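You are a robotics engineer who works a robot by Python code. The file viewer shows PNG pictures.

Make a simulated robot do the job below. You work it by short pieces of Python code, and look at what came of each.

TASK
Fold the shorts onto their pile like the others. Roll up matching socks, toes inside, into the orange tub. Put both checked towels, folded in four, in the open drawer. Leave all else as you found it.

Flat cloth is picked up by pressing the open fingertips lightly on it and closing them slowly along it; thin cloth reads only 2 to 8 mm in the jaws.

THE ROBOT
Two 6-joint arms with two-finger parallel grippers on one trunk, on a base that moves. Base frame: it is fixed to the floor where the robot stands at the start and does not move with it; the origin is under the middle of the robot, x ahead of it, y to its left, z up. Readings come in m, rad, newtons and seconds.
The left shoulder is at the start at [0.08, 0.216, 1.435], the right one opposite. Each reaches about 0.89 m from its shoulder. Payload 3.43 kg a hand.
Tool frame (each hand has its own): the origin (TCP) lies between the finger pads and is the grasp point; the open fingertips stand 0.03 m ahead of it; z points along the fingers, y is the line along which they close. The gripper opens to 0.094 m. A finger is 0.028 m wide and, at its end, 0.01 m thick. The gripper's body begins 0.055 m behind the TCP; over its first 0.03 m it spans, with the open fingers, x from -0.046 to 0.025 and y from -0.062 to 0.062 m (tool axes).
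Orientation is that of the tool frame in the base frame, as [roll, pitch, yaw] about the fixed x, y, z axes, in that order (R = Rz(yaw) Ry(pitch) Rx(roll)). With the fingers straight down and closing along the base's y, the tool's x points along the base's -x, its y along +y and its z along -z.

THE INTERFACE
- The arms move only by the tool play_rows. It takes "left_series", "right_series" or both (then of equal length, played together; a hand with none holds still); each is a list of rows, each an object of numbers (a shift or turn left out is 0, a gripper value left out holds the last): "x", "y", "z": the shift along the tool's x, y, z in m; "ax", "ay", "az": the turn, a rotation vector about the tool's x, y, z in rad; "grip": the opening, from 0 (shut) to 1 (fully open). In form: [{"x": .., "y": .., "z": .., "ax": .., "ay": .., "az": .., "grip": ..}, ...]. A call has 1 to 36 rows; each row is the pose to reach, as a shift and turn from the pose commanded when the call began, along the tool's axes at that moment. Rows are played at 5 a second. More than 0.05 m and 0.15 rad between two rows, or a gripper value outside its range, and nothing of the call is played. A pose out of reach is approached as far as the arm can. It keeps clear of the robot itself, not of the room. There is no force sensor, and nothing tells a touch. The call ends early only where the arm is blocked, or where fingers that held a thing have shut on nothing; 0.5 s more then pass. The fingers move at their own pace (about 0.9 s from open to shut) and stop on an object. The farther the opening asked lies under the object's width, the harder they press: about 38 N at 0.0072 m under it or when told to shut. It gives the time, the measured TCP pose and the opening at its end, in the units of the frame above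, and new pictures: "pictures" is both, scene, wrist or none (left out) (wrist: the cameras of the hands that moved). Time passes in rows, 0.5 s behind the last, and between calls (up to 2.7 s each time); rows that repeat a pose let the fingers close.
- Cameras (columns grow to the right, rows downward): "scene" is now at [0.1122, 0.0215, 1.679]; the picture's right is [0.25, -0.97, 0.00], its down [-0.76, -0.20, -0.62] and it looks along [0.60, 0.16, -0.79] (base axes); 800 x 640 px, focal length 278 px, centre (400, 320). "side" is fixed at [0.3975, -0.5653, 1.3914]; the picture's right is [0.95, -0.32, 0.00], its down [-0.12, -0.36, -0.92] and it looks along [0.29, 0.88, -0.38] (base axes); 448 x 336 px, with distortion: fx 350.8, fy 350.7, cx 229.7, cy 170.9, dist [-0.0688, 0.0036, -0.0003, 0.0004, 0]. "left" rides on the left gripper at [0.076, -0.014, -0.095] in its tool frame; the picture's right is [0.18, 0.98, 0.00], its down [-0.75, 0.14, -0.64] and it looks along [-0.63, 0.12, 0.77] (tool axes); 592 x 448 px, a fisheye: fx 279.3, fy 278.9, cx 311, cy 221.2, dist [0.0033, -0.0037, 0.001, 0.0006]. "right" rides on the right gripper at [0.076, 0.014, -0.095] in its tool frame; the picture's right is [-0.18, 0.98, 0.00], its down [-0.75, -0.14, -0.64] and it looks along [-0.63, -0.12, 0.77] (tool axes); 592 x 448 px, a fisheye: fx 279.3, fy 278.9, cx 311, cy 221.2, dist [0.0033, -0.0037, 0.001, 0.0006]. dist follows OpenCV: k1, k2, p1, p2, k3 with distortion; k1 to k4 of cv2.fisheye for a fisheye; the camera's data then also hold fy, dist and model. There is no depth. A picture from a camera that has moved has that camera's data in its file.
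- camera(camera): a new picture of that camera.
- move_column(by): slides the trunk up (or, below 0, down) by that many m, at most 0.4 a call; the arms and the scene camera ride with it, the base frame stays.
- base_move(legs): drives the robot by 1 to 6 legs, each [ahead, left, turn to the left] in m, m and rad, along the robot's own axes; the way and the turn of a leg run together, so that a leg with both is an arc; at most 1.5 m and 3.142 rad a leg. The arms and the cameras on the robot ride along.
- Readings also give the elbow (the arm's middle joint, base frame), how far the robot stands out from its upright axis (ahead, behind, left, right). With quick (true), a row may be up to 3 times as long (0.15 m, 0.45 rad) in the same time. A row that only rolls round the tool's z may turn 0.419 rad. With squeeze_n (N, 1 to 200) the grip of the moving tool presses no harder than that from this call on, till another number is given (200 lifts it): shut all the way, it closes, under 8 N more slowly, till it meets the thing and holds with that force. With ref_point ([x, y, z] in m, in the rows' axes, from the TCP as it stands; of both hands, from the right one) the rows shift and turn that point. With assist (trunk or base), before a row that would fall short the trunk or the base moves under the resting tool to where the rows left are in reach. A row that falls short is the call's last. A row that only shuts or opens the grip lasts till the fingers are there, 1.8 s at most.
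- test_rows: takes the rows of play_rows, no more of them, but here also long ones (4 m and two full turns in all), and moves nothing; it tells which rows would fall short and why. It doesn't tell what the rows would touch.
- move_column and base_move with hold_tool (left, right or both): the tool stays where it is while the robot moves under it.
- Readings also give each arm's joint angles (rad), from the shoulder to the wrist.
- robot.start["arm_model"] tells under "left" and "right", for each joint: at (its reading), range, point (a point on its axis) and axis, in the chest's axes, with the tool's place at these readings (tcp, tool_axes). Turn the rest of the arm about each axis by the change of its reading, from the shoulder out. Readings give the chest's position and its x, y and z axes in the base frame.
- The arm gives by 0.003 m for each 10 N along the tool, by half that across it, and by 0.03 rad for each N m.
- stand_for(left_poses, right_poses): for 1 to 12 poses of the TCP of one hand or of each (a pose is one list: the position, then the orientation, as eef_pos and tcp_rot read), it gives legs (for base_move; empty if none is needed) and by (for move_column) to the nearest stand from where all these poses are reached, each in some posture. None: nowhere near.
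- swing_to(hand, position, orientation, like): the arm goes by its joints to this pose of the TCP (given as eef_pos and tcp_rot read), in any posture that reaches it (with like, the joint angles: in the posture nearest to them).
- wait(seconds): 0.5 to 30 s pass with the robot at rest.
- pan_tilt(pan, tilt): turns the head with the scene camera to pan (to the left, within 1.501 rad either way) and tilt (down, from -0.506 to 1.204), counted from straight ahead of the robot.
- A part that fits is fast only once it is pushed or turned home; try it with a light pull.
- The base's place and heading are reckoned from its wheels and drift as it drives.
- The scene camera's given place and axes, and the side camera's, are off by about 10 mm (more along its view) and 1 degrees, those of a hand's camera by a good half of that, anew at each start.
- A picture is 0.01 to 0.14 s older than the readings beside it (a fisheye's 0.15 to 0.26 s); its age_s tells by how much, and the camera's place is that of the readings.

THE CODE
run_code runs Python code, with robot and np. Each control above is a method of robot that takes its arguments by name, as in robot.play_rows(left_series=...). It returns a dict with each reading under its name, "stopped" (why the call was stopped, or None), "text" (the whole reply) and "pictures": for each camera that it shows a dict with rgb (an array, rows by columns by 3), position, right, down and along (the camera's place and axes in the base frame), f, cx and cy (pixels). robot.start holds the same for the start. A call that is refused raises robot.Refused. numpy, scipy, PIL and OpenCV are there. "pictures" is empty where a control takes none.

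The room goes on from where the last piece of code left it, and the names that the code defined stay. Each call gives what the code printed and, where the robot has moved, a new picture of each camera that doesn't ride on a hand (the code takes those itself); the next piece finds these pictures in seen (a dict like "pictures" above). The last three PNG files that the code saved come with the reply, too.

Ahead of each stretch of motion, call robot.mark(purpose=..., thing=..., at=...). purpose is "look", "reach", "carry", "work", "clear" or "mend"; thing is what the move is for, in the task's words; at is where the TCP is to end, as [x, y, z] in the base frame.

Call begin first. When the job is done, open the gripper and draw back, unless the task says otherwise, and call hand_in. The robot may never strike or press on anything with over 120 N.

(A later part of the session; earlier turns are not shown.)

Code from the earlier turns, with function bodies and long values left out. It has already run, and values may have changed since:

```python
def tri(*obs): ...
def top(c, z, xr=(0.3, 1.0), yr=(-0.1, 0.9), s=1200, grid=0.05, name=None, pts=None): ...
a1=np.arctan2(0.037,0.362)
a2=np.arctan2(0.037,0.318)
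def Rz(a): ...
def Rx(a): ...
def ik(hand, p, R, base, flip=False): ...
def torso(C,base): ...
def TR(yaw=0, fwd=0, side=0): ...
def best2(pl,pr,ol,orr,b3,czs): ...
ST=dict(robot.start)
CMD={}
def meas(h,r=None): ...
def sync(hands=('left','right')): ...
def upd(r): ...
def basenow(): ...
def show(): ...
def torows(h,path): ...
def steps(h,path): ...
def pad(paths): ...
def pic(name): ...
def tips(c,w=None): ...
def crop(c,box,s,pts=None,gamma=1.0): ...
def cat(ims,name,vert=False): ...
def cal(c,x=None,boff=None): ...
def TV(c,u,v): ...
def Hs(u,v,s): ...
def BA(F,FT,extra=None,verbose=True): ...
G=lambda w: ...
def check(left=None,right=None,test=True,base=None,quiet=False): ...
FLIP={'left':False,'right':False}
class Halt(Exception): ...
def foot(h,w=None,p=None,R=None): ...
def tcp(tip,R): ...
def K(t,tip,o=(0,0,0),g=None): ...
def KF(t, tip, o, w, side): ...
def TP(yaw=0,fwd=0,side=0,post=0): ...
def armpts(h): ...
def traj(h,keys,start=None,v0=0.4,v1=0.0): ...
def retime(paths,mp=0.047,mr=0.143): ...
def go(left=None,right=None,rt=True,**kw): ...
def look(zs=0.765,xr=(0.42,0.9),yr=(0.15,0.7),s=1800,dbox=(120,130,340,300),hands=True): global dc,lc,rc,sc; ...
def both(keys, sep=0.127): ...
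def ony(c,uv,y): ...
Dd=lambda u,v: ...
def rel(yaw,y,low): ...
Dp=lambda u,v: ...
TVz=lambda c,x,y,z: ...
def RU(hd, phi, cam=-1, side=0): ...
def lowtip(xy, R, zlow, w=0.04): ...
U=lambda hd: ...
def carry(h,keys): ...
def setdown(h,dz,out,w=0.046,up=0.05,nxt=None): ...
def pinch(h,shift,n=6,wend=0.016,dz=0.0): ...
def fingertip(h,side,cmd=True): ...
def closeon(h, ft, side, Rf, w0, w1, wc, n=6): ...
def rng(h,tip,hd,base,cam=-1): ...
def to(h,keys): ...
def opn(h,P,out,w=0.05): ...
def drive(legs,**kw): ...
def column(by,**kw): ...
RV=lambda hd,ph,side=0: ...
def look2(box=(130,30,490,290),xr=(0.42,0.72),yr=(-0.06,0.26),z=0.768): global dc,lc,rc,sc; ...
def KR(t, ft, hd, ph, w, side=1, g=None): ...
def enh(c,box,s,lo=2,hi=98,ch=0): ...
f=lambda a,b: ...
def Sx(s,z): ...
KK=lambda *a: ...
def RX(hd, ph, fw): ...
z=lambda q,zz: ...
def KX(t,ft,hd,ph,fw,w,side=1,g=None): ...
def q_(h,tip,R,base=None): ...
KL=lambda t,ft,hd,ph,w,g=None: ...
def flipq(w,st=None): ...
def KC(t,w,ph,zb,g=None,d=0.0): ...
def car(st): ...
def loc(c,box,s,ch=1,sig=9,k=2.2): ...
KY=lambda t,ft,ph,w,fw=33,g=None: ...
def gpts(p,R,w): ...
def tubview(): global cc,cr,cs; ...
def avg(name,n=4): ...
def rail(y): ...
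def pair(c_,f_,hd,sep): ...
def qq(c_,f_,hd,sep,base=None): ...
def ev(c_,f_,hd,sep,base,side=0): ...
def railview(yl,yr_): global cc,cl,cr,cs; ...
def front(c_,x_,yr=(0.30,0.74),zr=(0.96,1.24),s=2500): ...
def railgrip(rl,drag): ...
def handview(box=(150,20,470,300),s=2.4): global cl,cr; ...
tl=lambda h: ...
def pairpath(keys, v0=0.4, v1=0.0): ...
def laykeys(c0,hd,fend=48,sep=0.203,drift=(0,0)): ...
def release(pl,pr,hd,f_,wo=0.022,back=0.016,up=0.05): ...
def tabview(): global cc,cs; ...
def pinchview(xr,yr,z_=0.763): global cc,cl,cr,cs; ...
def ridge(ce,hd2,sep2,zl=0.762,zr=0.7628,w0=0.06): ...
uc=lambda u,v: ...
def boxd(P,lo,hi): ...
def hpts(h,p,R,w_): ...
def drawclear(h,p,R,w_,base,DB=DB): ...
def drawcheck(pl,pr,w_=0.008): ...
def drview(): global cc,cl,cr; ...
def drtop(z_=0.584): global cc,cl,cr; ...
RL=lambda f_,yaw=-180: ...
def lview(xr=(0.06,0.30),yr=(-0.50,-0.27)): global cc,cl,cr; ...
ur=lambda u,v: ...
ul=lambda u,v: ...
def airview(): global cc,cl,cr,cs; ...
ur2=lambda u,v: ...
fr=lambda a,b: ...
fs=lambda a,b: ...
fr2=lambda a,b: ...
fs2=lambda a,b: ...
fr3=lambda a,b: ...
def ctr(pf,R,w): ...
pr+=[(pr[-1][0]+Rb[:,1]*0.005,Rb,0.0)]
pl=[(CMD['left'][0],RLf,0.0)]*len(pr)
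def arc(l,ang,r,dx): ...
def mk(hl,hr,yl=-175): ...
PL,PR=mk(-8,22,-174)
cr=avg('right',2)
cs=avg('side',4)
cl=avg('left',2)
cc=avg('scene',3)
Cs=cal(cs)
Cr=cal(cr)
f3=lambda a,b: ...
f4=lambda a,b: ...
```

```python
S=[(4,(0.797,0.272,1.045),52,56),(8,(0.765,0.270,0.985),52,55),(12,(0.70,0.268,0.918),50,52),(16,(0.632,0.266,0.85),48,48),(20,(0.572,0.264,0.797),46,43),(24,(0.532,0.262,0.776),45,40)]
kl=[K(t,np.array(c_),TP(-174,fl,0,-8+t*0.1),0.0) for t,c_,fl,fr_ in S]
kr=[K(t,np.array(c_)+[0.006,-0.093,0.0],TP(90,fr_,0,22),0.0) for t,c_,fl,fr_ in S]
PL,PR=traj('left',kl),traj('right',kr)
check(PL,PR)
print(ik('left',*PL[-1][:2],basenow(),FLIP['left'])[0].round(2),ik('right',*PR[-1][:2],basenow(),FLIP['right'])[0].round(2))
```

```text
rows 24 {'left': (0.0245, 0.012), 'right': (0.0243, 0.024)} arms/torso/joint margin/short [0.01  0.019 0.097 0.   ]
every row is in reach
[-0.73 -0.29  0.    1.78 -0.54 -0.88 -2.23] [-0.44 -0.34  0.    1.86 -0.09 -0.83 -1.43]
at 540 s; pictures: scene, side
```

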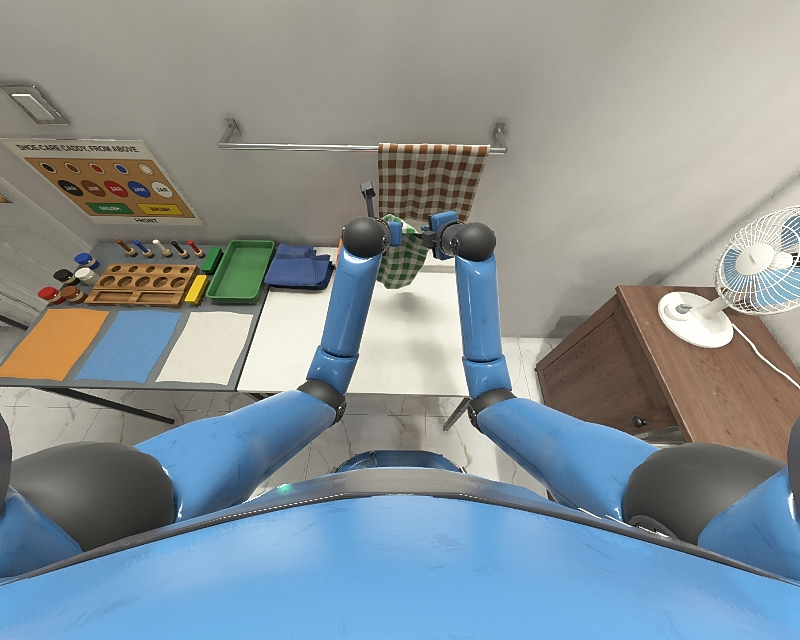

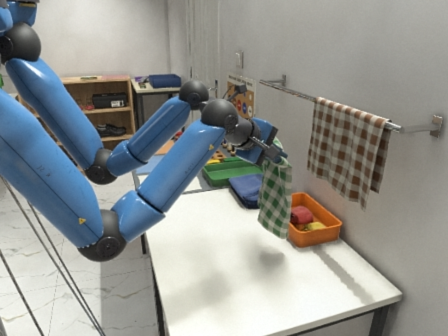

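```python
kl=[K(t,np.array(c_),TP(-174,fl,0,-8-min(t,20)*0.55),0.0) for t,c_,fl,fr_ in S]
kr=[K(t,np.array(c_)+[0.006,-0.093,0.0],TP(90,fr_,0,22+min(t,20)*0.15),0.0) for t,c_,fl,fr_ in S]
PL,PR=traj('left',kl),traj('right',kr)
robot.mark(purpose='mend',thing='green checked towel',at=[float(v) for v in PL[-1][0]])
go(PL,PR)
cr=avg('right',2); cs=avg('side',4); cl=avg('left',2); cc=avg('scene',3)
cat([crop(cl,(0,0,592,448),1.5,None,0.7),crop(cr,(0,0,592,448),1.5,None,0.7)],'a.png')
top(cal(cc),0.763,(0.45,0.92),(0.05,0.45),s=2200,name='b.png')
crop(cs,(150,190,310,300),6,None,0.8).save('c.png')
```

```text
rows 24 {'left': (0.0245, 0.016), 'right': (0.0243, 0.024)} arms/torso/joint margin/short [0.025 0.025 0.045 0.   ]
every row is in reach
t 545.1 stopped None base [0.1033, 0.2162, 0.041] chest z 1.3605
  left [0.5113 0.2685 0.7975] err mm [-0.6 -0.4  0.3] rot err [0.    0.002 0.002] w 0.0037 q [-0.588, -0.325, 0.0, 1.815, -0.229, -0.73, -2.712]
  right [0.5201 0.1609 0.799 ] err mm [-0.4  0.   0. ] rot err [-0.002 -0.005 -0.004] w 0.006 q [-0.412, -0.342, 0.0, 1.868, -0.023, -0.824, -1.539]
wall 31.5
at 545 s; pictures: scene, side, a.png, b.png, c.png
```

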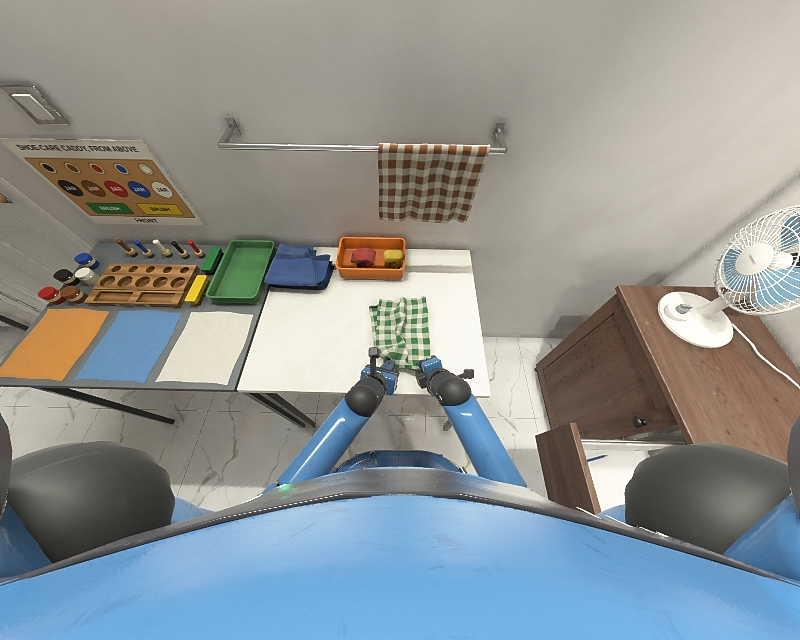

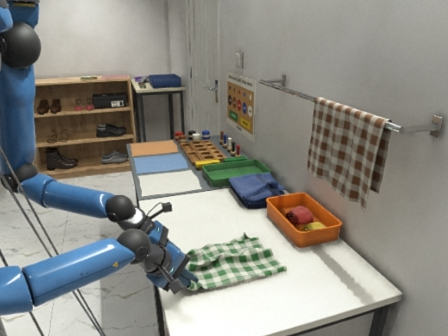

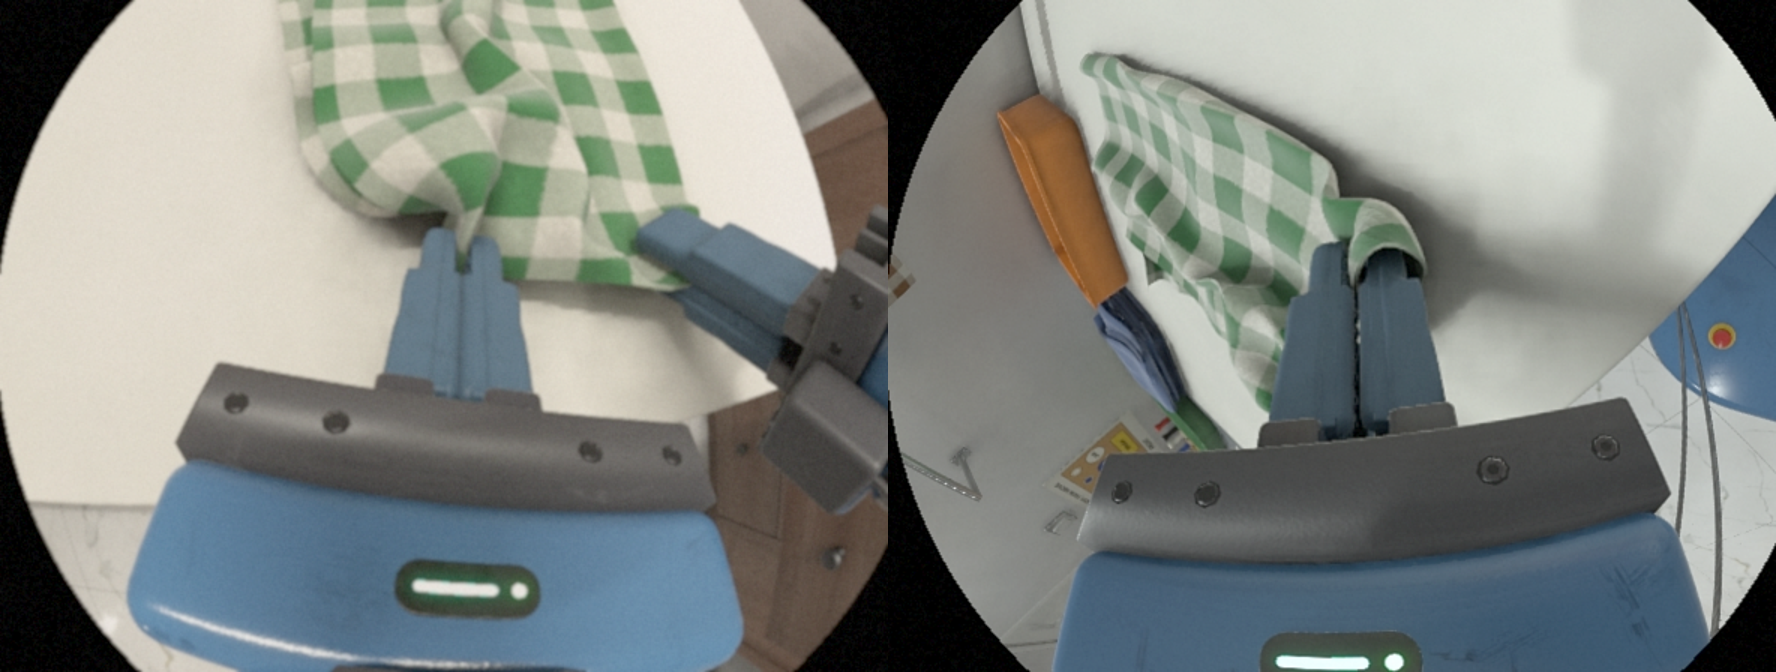

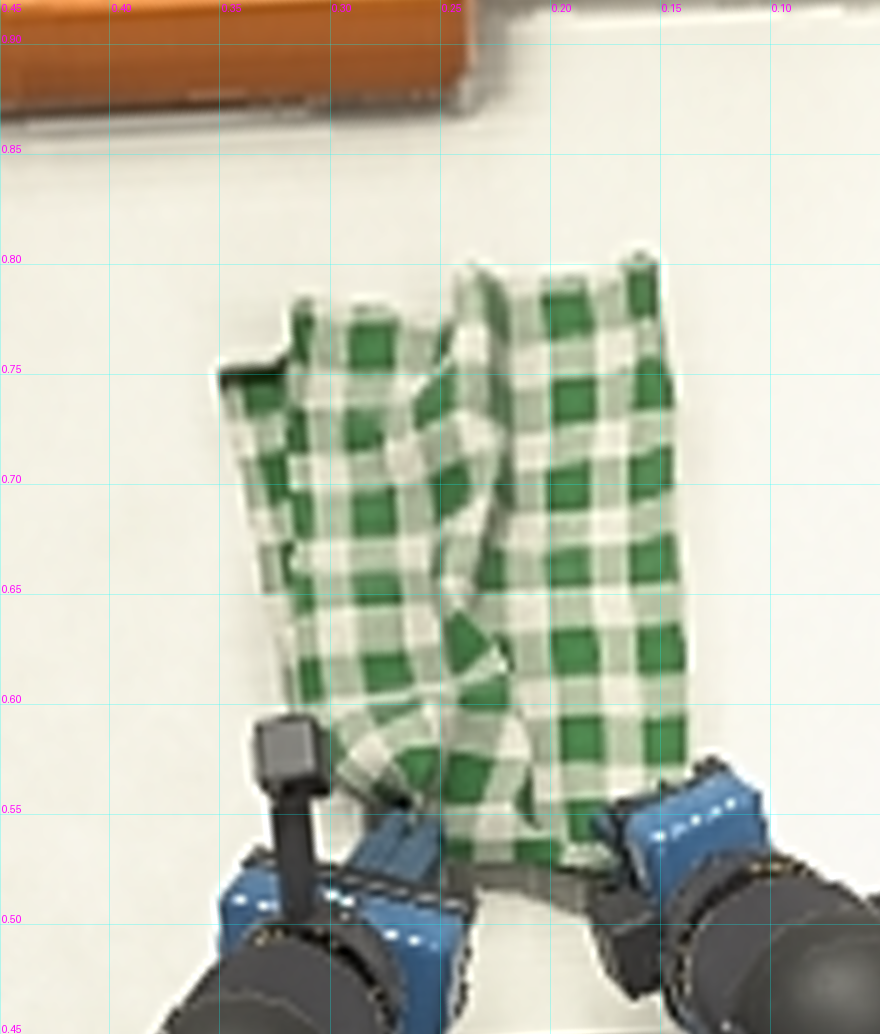

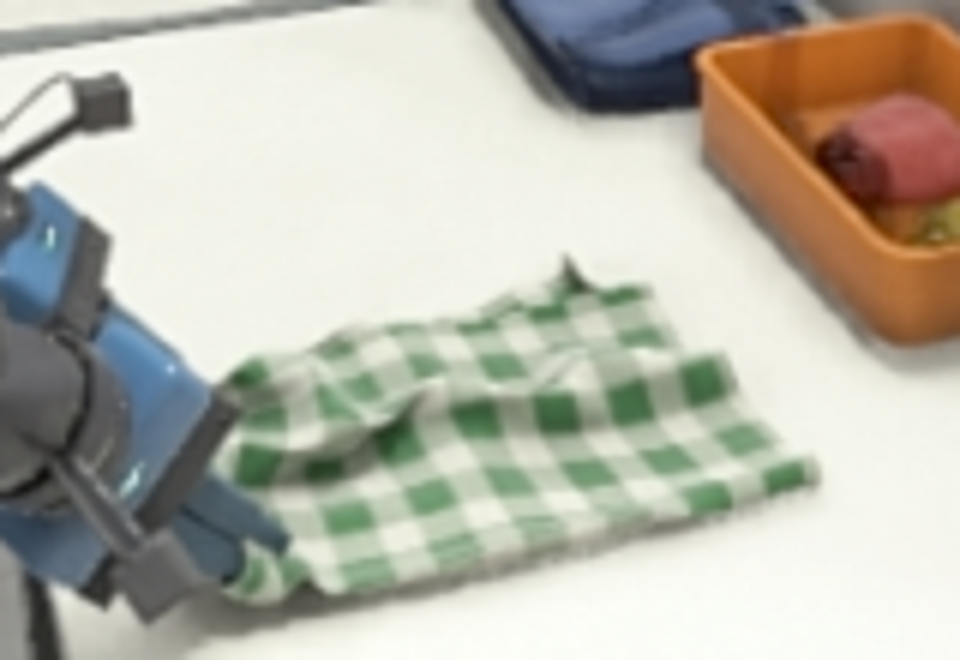

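```python
l0=tl('left'); r0=tl('right'); Rl_=CMD['left'][1]; Rr_=CMD['right'][1]
d=np.array([0.018,0.006,0.062])
PL=traj('left',[K(6,l0+d,TP(-178,58,0,-16),0.0)]); PR=traj('right',[K(6,r0+d+[0,0,-0.012],TP(90,48,0,25),0.0)])
robot.mark(purpose='mend',thing='green checked towel',at=[float(v) for v in PL[-1][0]])
go(PL,PR)
cs=avg('side',4); cl=avg('left',2); cc=avg('scene',3)
crop(cl,(60,0,500,330),2.5,None,0.7).save('a.png')
top(cal(cc),0.763,(0.45,0.92),(0.05,0.45),s=2200,name='b.png')
```

```text
rows 6 {'left': (0.0136, 0.054), 'right': (0.0115, 0.032)} arms/torso/joint margin/short [0.033 0.025 0.293 0.   ]
every row is in reach
t 546.9 stopped None base [0.1033, 0.2162, 0.041] chest z 1.3605
  left [0.525  0.2751 0.8543] err mm [-0.5  0.1  0.4] rot err [-0.001  0.001  0.002] w 0.0037 q [-0.599, -0.382, 0.0, 1.92, -0.433, -0.586, -2.588]
  right [0.5349 0.1662 0.8466] err mm [-0.9  0.6  0.5] rot err [0.001 0.003 0.   ] w 0.006 q [-0.4, -0.361, 0.0, 1.972, -0.009, -0.777, -1.557]
wall 13.2
at 547 s; pictures: scene, side, a.png, b.png
```

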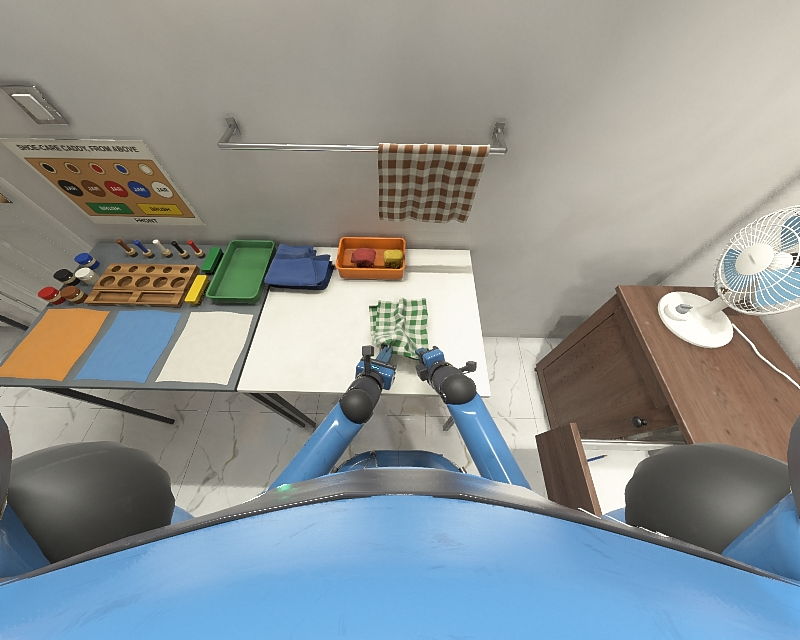

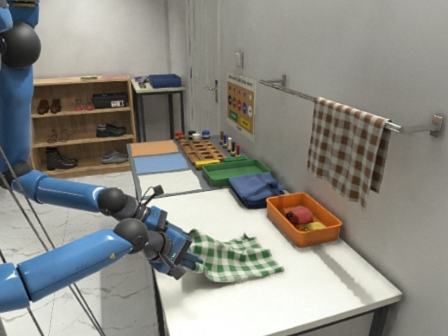

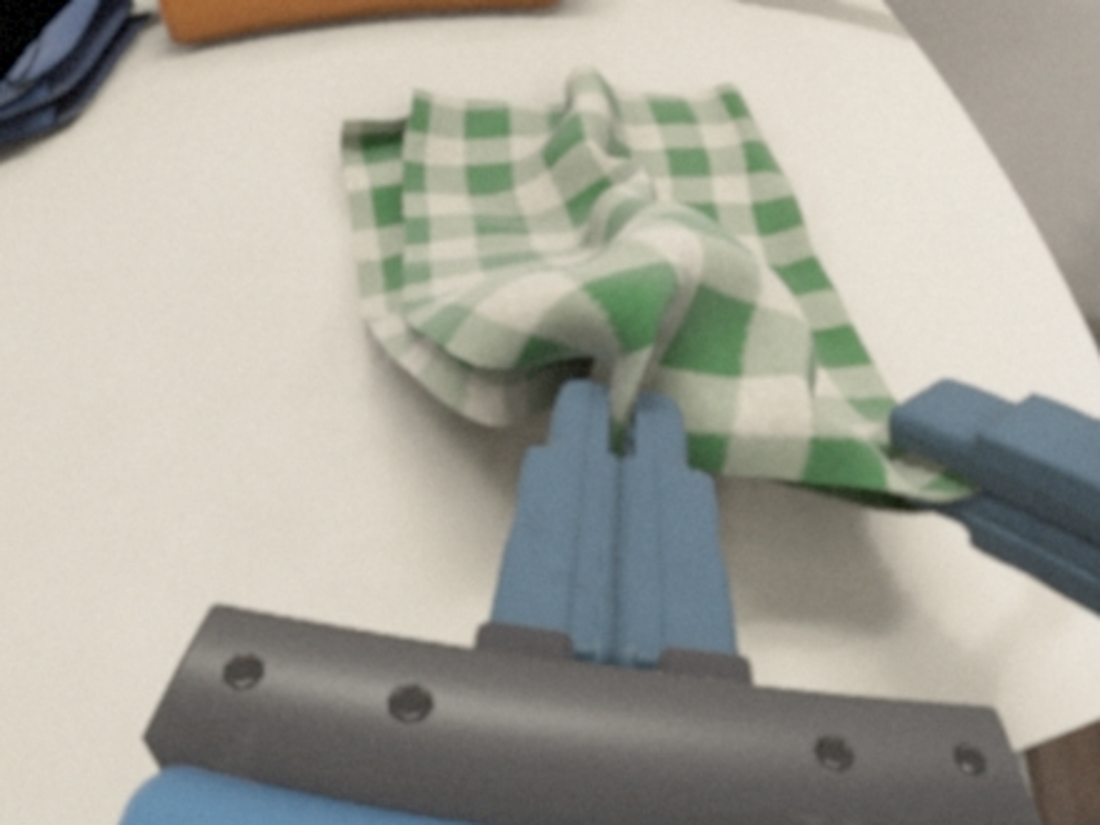

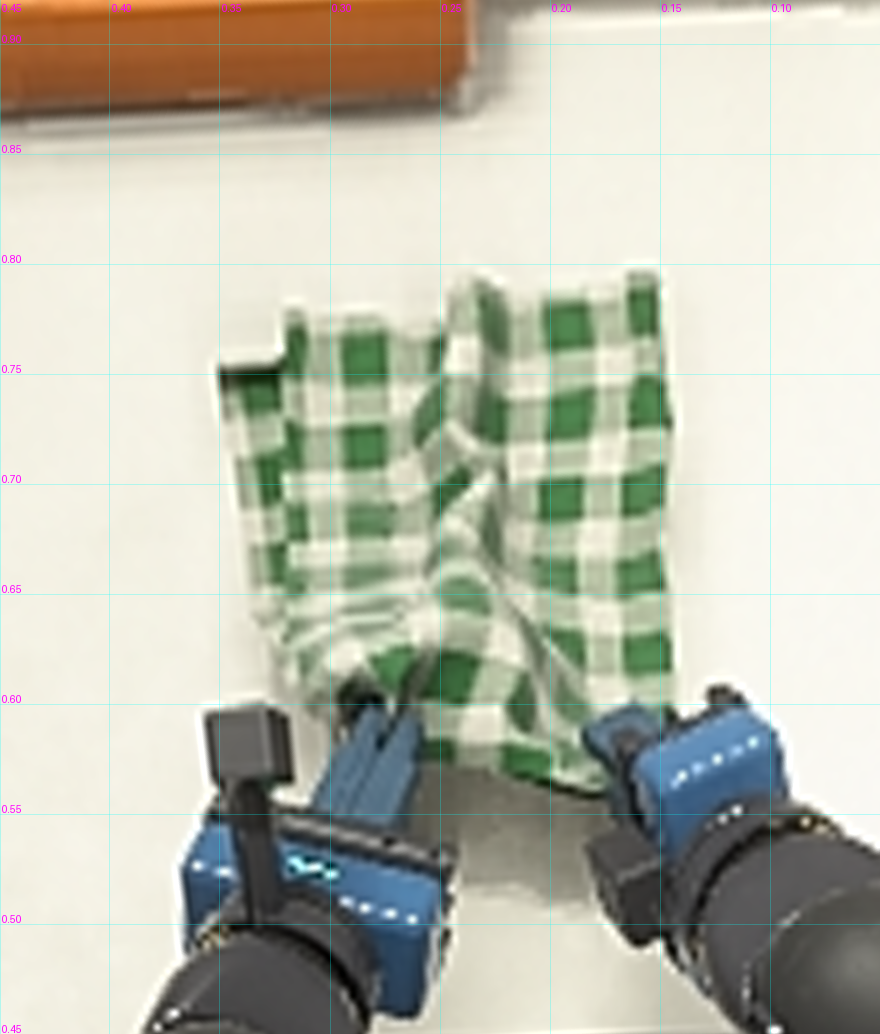

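```python
S2=[(4,(0.548,0.298,0.848),-190,56,-10),(8,(0.545,0.275,0.815),-195,52,-10),(12,(0.538,0.245,0.788),-195,48,-13),(15,(0.533,0.225,0.777),-190,45,-16)]
kl=[K(t,np.array(c_),TP(yw,fl,0,hd_),0.0) for t,c_,yw,fl,hd_ in S2]
kr=[K(t,np.array(c_)+[0.004,-0.092,dz],TP(90,fr_,0,27),0.0) for (t,c_,yw,fl,hd_),dz,fr_ in zip(S2,(-0.015,-0.012,-0.005,-0.001),(48,45,42,40))]
PL,PR=traj('left',kl),traj('right',kr)
if check(PL,PR):
    print([ik('left',*PL[i][:2],basenow(),FLIP['left'])[0].round(2) for i in (3,7,11,14)])
```

```text
rows 15 {'left': (0.0128, 0.053), 'right': (0.0121, 0.016)} arms/torso/joint margin/short [0.031 0.018 0.238 0.   ]
every row is in reach
[array([-0.56, -0.41,  0.  ,  1.99, -0.46, -0.68, -2.75]), array([-0.64, -0.35,  0.  ,  1.89, -0.5 , -0.74, -2.74]), array([-0.71, -0.29,  0.  ,  1.8 , -0.47, -0.77, -2.75]), array([-0.73, -0.26,  0.  ,  1.76, -0.41, -0.81, -2.73])]
at 547 s; pictures: scene, side
```

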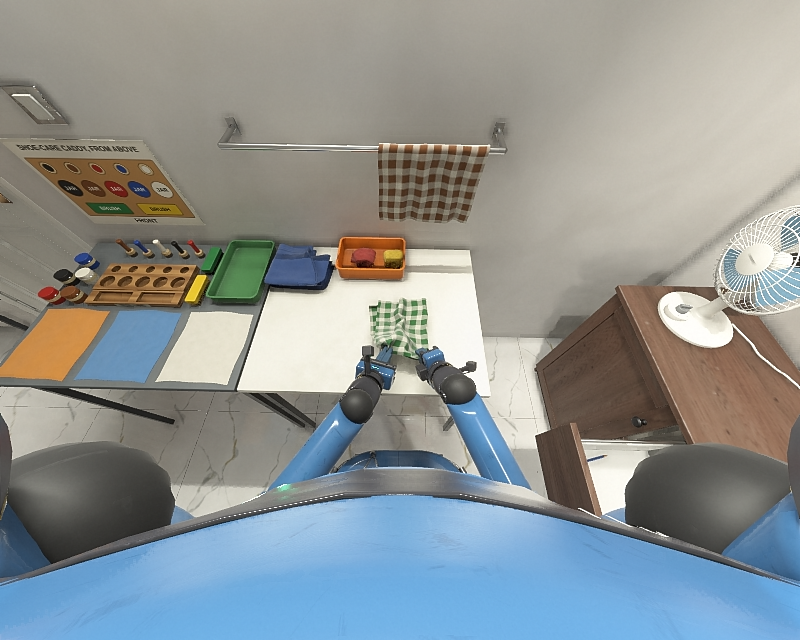

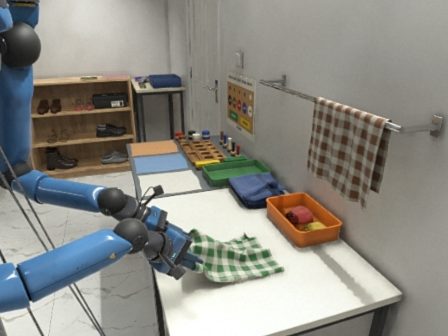

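```python
go(PL,PR)
cs=avg('side',4); cl=avg('left',2); cc=avg('scene',3)
crop(cl,(60,0,500,330),2.5,None,0.7).save('a.png')
top(cal(cc),0.763,(0.45,0.92),(0.02,0.42),s=2200,name='b.png')
```

```text
rows 15 {'left': (0.0128, 0.053), 'right': (0.0121, 0.016)} arms/torso/joint margin/short [0.031 0.018 0.238 0.   ]
every row is in reach
t 550.3 stopped None base [0.1033, 0.2162, 0.041] chest z 1.3605
  left [0.5122 0.2308 0.7986] err mm [-0.4 -0.   0.4] rot err [ 0.002 -0.004 -0.004] w 0.0037 q [-0.738, -0.258, 0.0, 1.765, -0.408, -0.805, -2.728]
  right [0.5194 0.1246 0.7986] err mm [-0.4  0.4 -0.4] rot err [-0.002 -0.005 -0.   ] w 0.006 q [-0.237, -0.377, 0.0, 1.892, 0.162, -0.829, -1.827]
wall 27.2
at 550 s; pictures: scene, side, a.png, b.png
```

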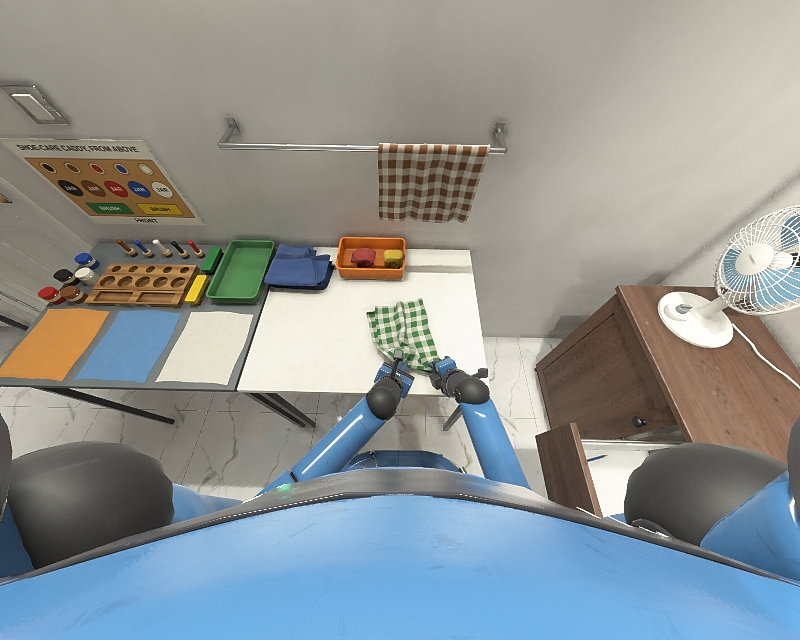

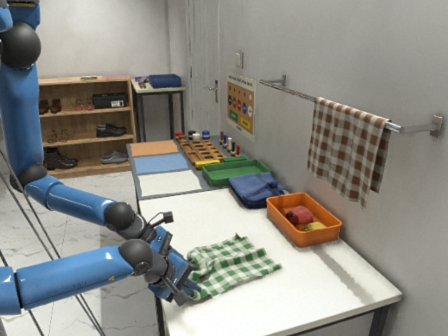

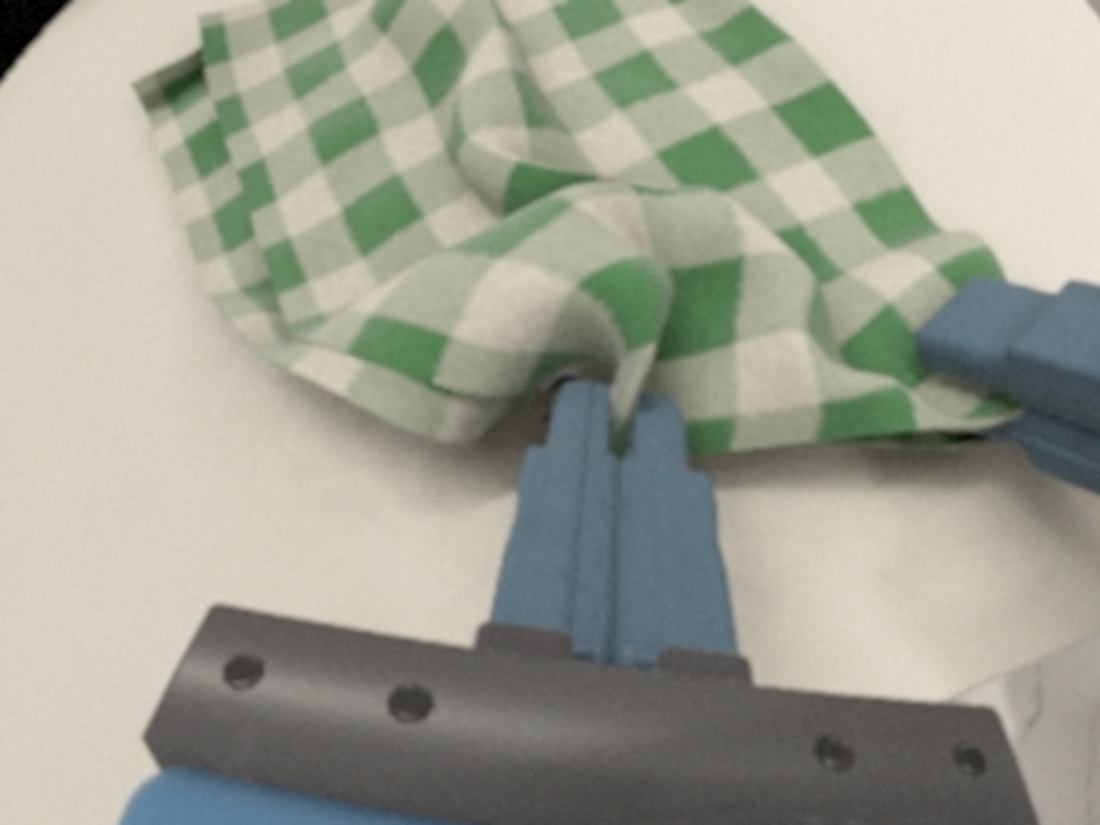

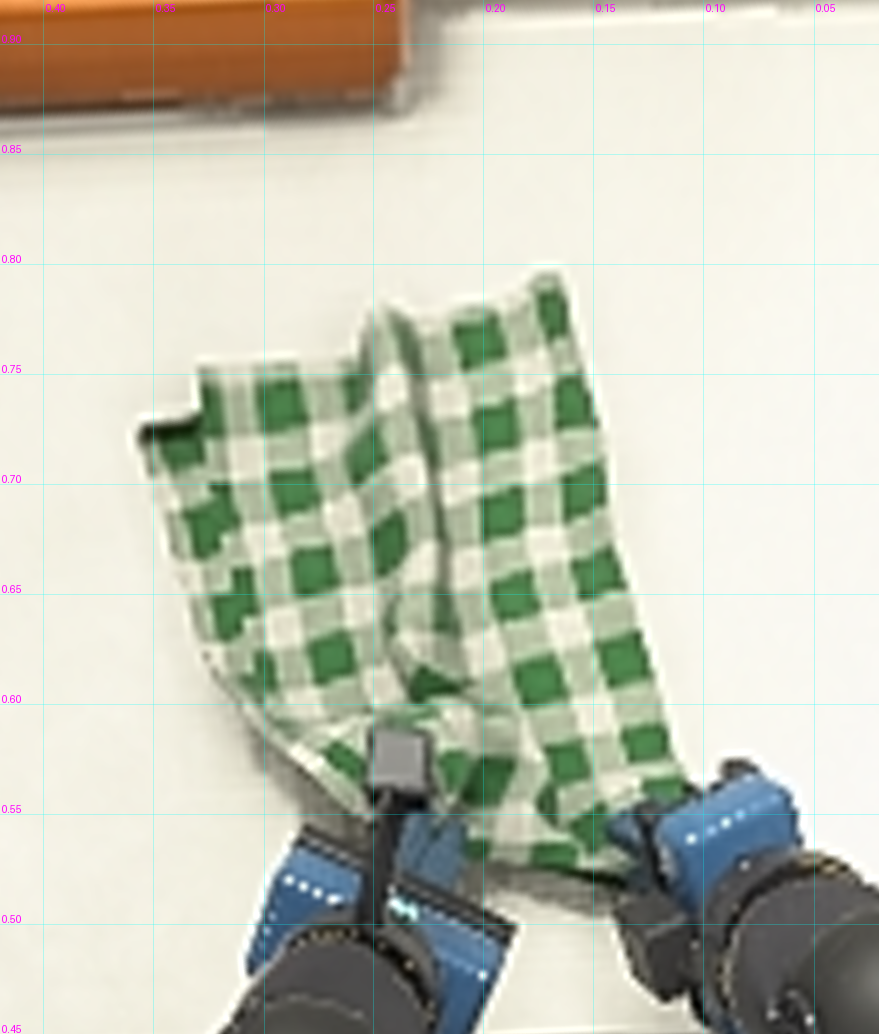

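```python
l0=tl('left'); Rl_=CMD['left'][1]
PL=traj('left',[K(3,l0+[0,0.008,0.0],Rl_,G(0.026)),K(6,l0+[-0.018,0.02,0.022],Rl_,G(0.032)),K(12,np.array([0.54,0.30,0.87]),TP(-180,30,0,-10),G(0.04))])
robot.mark(purpose='mend',thing='green checked towel',at=[float(v) for v in PL[-1][0]])
go(left=PL)
cs=avg('side',4); cl=avg('left',3); cc=avg('scene',3)
crop(cl,(100,0,560,330),2.5,None,0.7).save('a.png')
top(cal(cc),0.763,(0.45,0.92),(0.02,0.42),s=2200,name='b.png')
crop(cs,(150,190,310,310),6,None,0.8).save('c.png')
```

```text
rows 12 {'left': (0.0219, 0.09)} arms/torso/joint margin/short [0.036 0.019 0.104 0.   ]
every row is in reach
t 553.1 stopped None base [0.1033, 0.2162, 0.041] chest z 1.3605
  left [0.5242 0.3026 0.8963] err mm [-1.  -0.   0.3] rot err [ 0.003 -0.001  0.   ] w 0.0405 q [-0.48, -0.202, 0.0, 2.129, -0.134, -1.419, -2.894]
  right [0.5193 0.1243 0.799 ] err mm [-0.5  0.1  0. ] rot err [-0.    -0.004 -0.   ] w 0.006 q [-0.236, -0.377, 0.0, 1.894, 0.164, -0.829, -1.829]
wall 21.9
at 553 s; pictures: scene, side, a.png, b.png, c.png
```

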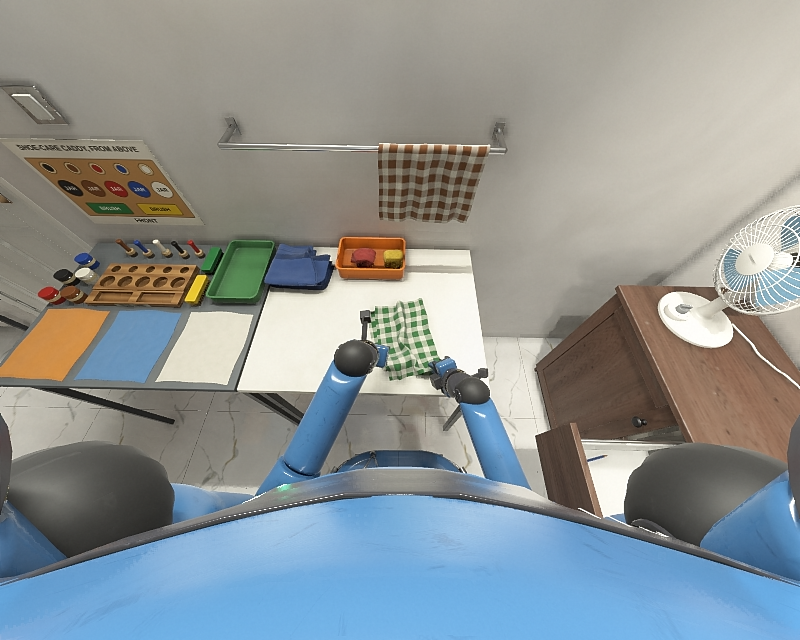

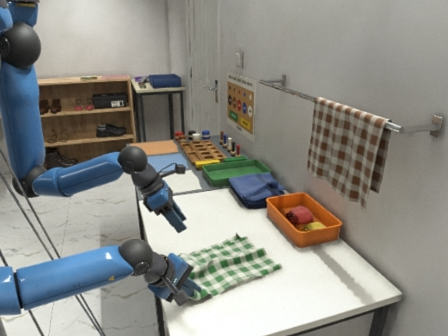

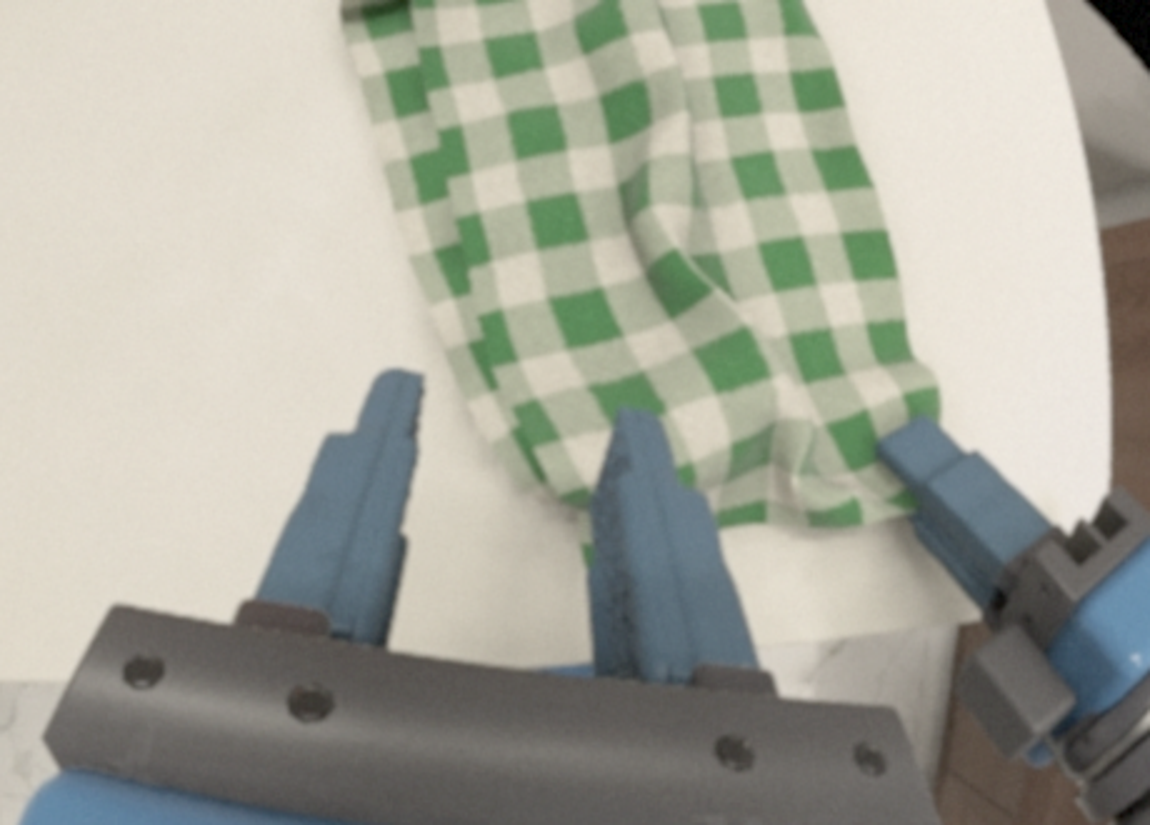

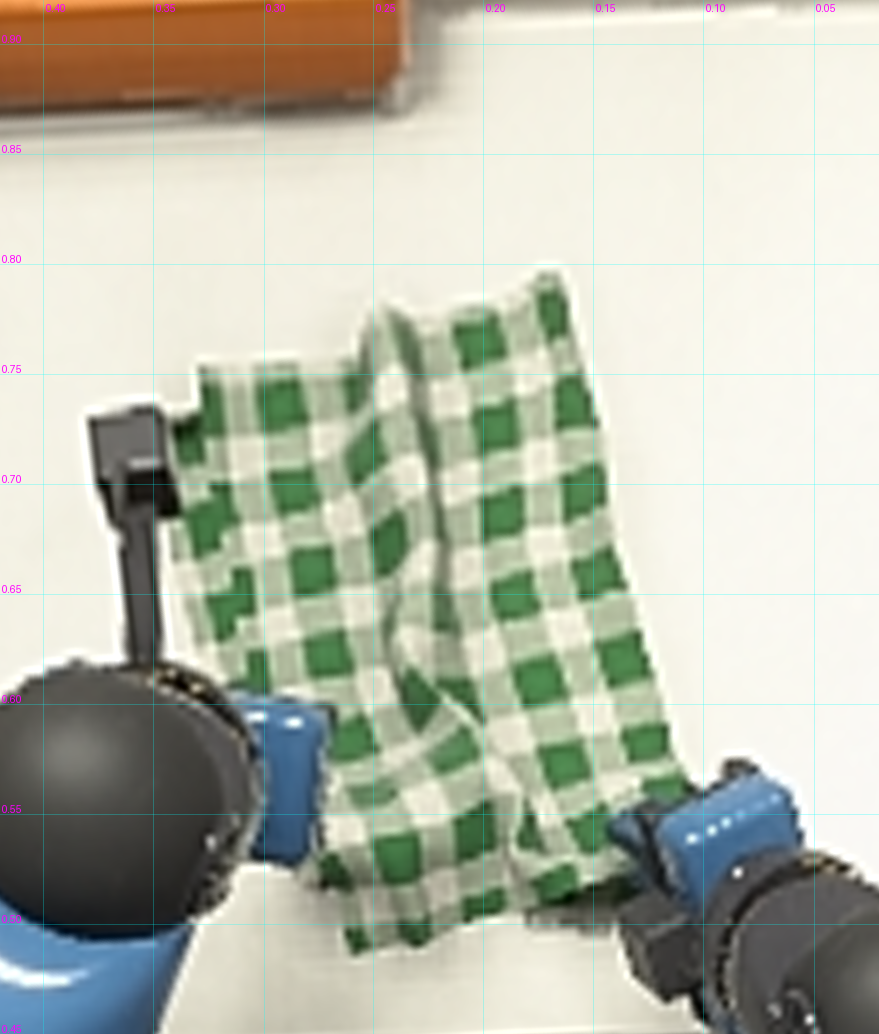

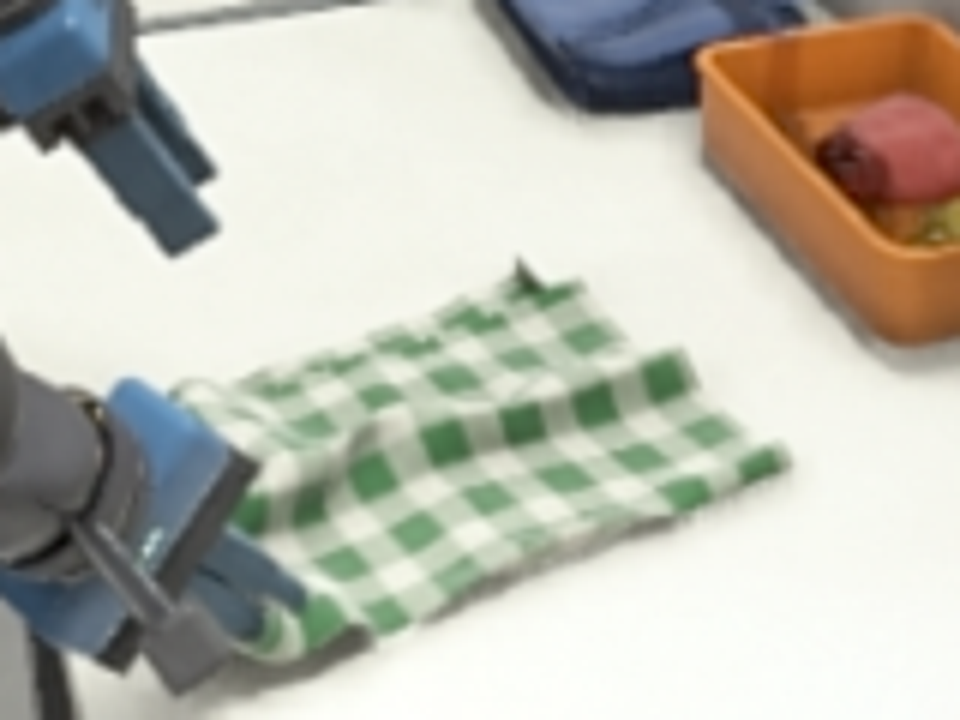

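```python
Rp=TP(-180,0,0,10)
PL=traj('left',[K(6,(0.65,0.302,0.85),TP(-180,14,0,0),G(0.036)),K(12,(0.742,0.299,0.79),Rp,G(0.034))])
robot.mark(purpose='mend',thing='green checked towel',at=[float(v) for v in PL[-1][0]])
go(left=PL)
cl=avg('left',3)
crop(cl,(100,0,560,330),2.5,None,0.7).save('a.png')
top(cal(cl),0.7625,(0.64,0.82),(0.18,0.40),s=4500,grid=0.02,name='b.png')
```

```text
rows 12 {'left': (0.0254, 0.066)} arms/torso/joint margin/short [0.093 0.027 0.104 0.   ]
every row is in reach
t 555.8 stopped None base [0.1033, 0.2162, 0.041] chest z 1.3605
  left [0.742  0.2993 0.8202] err mm [0.  0.3 0.2] rot err [0.005 0.004 0.003] w 0.0345 q [-0.281, 0.784, 0.0, 0.572, -0.003, -1.358, -2.726]
  right [0.5194 0.1243 0.7989] err mm [-0.4  0.1 -0.1] rot err [-0.    -0.004 -0.   ] w 0.006 q [-0.236, -0.377, 0.0, 1.894, 0.164, -0.829, -1.831]
wall 15.8
at 556 s; pictures: scene, side, a.png, b.png
```

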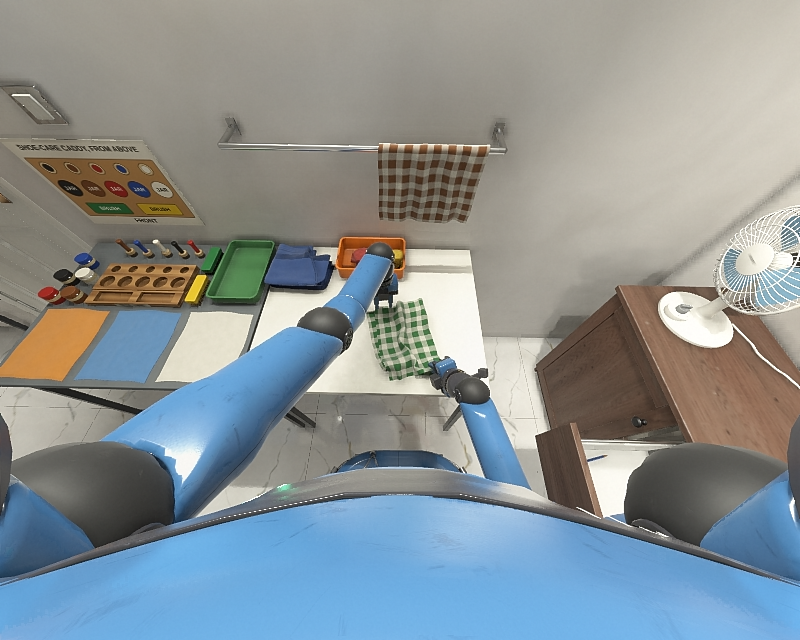

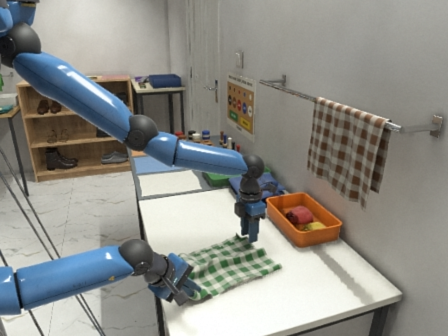

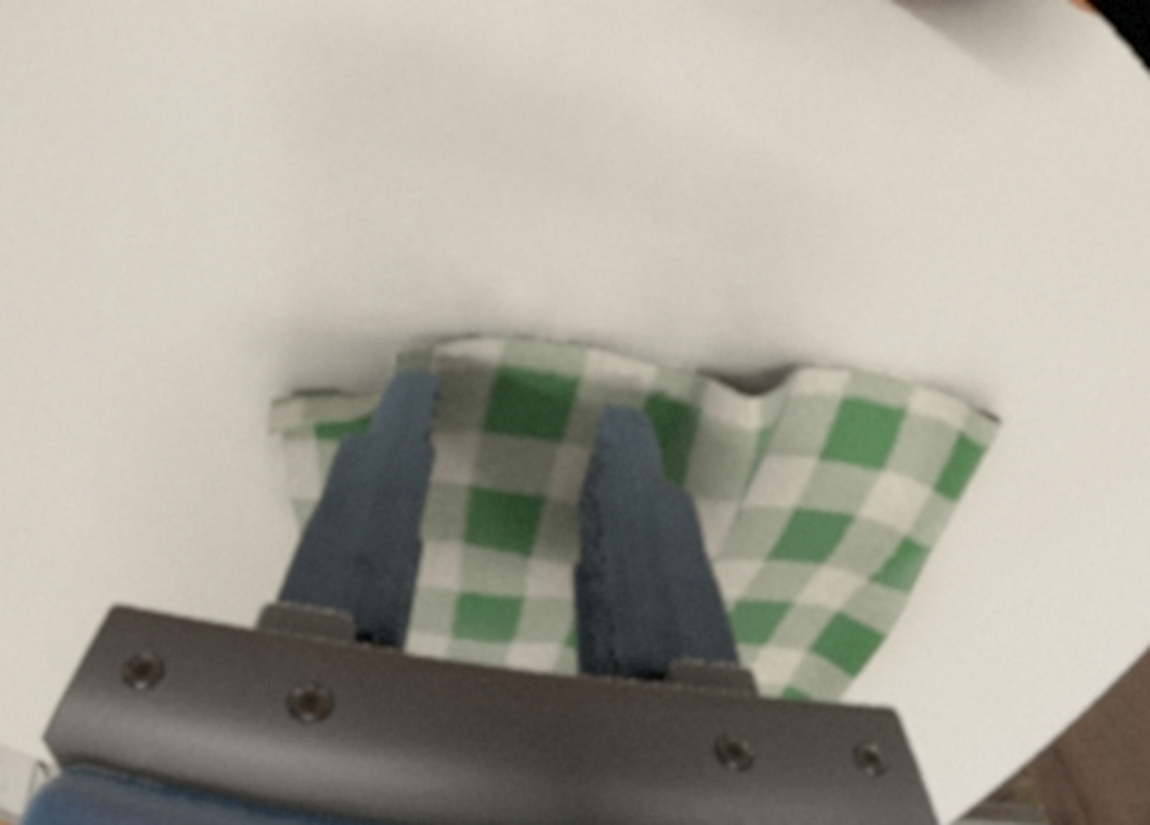

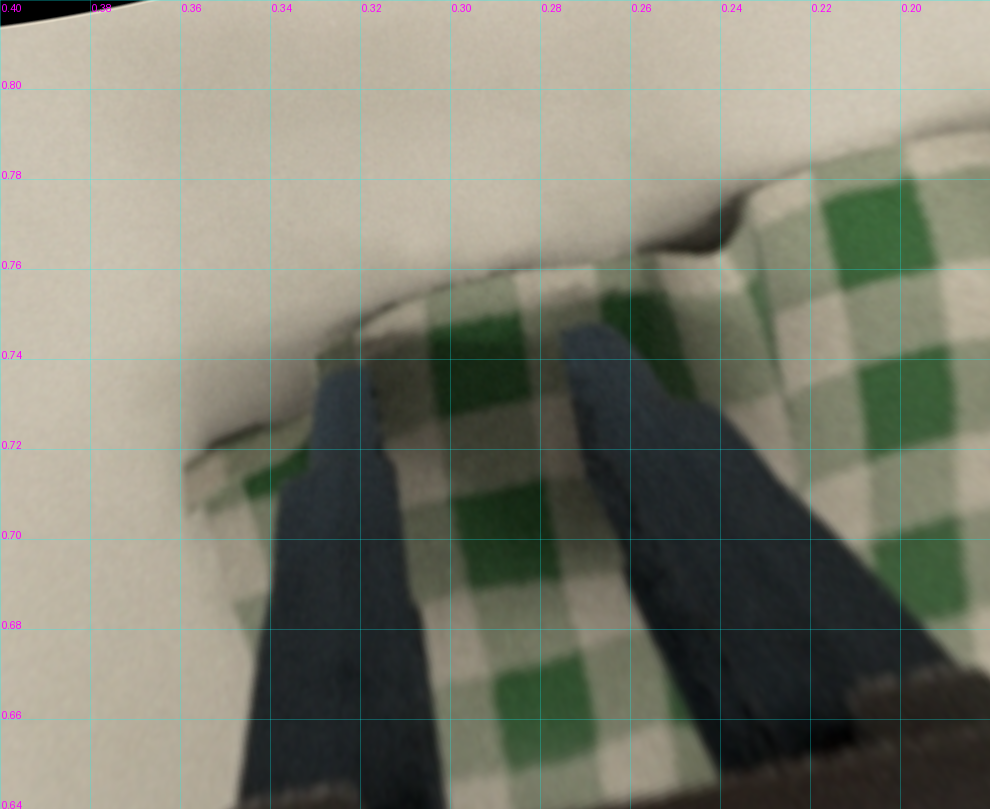

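```python
Rp=TP(-180,0,0,10); u_=Rz(np.radians(10))@np.array([0,1,0.]); c0_=np.array([0.743,0.297,0.7608])
PL=traj('left',[K(4,c0_,Rp,G(0.034))])
for w_ in (0.029,0.024,0.019,0.014): PL.append((tcp(c0_+u_*(0.034-w_)/2,Rp),Rp,G(w_)))
PL+=[(PL[-1][0],Rp,G(0.014)),(PL[-1][0]+u_*0.002,Rp,0.0)]
c1_=c0_+u_*0.012
PL+=traj('left',[K(5,c1_+[-0.002,-0.002,0.04],Rp,0.0)],start=PL[-1],v0=0.3)
robot.mark(purpose='mend',thing='green checked towel',at=[float(v) for v in PL[-1][0]])
go(left=PL,squeeze_n=200)
cl=avg('left',3); cs=avg('side',4); cc=avg('scene',3)
crop(cl,(100,0,560,330),2.5,None,0.7).save('a.png')
top(cal(cc),0.763,(0.45,0.85),(0.05,0.42),s=2400,name='b.png')
crop(cs,(150,190,310,310),6,None,0.8).save('c.png')
```

```text
rows 15 {'left': (0.0113, 0.0)} arms/torso/joint margin/short [0.208 0.188 0.183 0.009]
left hand would fall short: row 3, 4, 5, 6 (row 3: the arm is stretched; short by 0.004 m and 0.0 rad; another posture of the arm reaches the last pose; with assist the robot looks for a place from which the rows are in reach)
Traceback (most recent call last):
  File "code217", line 8, in <module>
    go(left=PL,squeeze_n=200)
    ~~^^^^^^^^^^^^^^^^^^^^^^^
  File "code29", line 21, in go
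    return _go(p.get('left'),p.get('right'),**kw)
  File "code14", line 24, in go
    if not force and not check(left,right): raise Halt('check failed')
                                            ^^^^^^^^^^^^^^^^^^^^^^^^^^
Halt: check failed
at 556 s; pictures: scene, side
```

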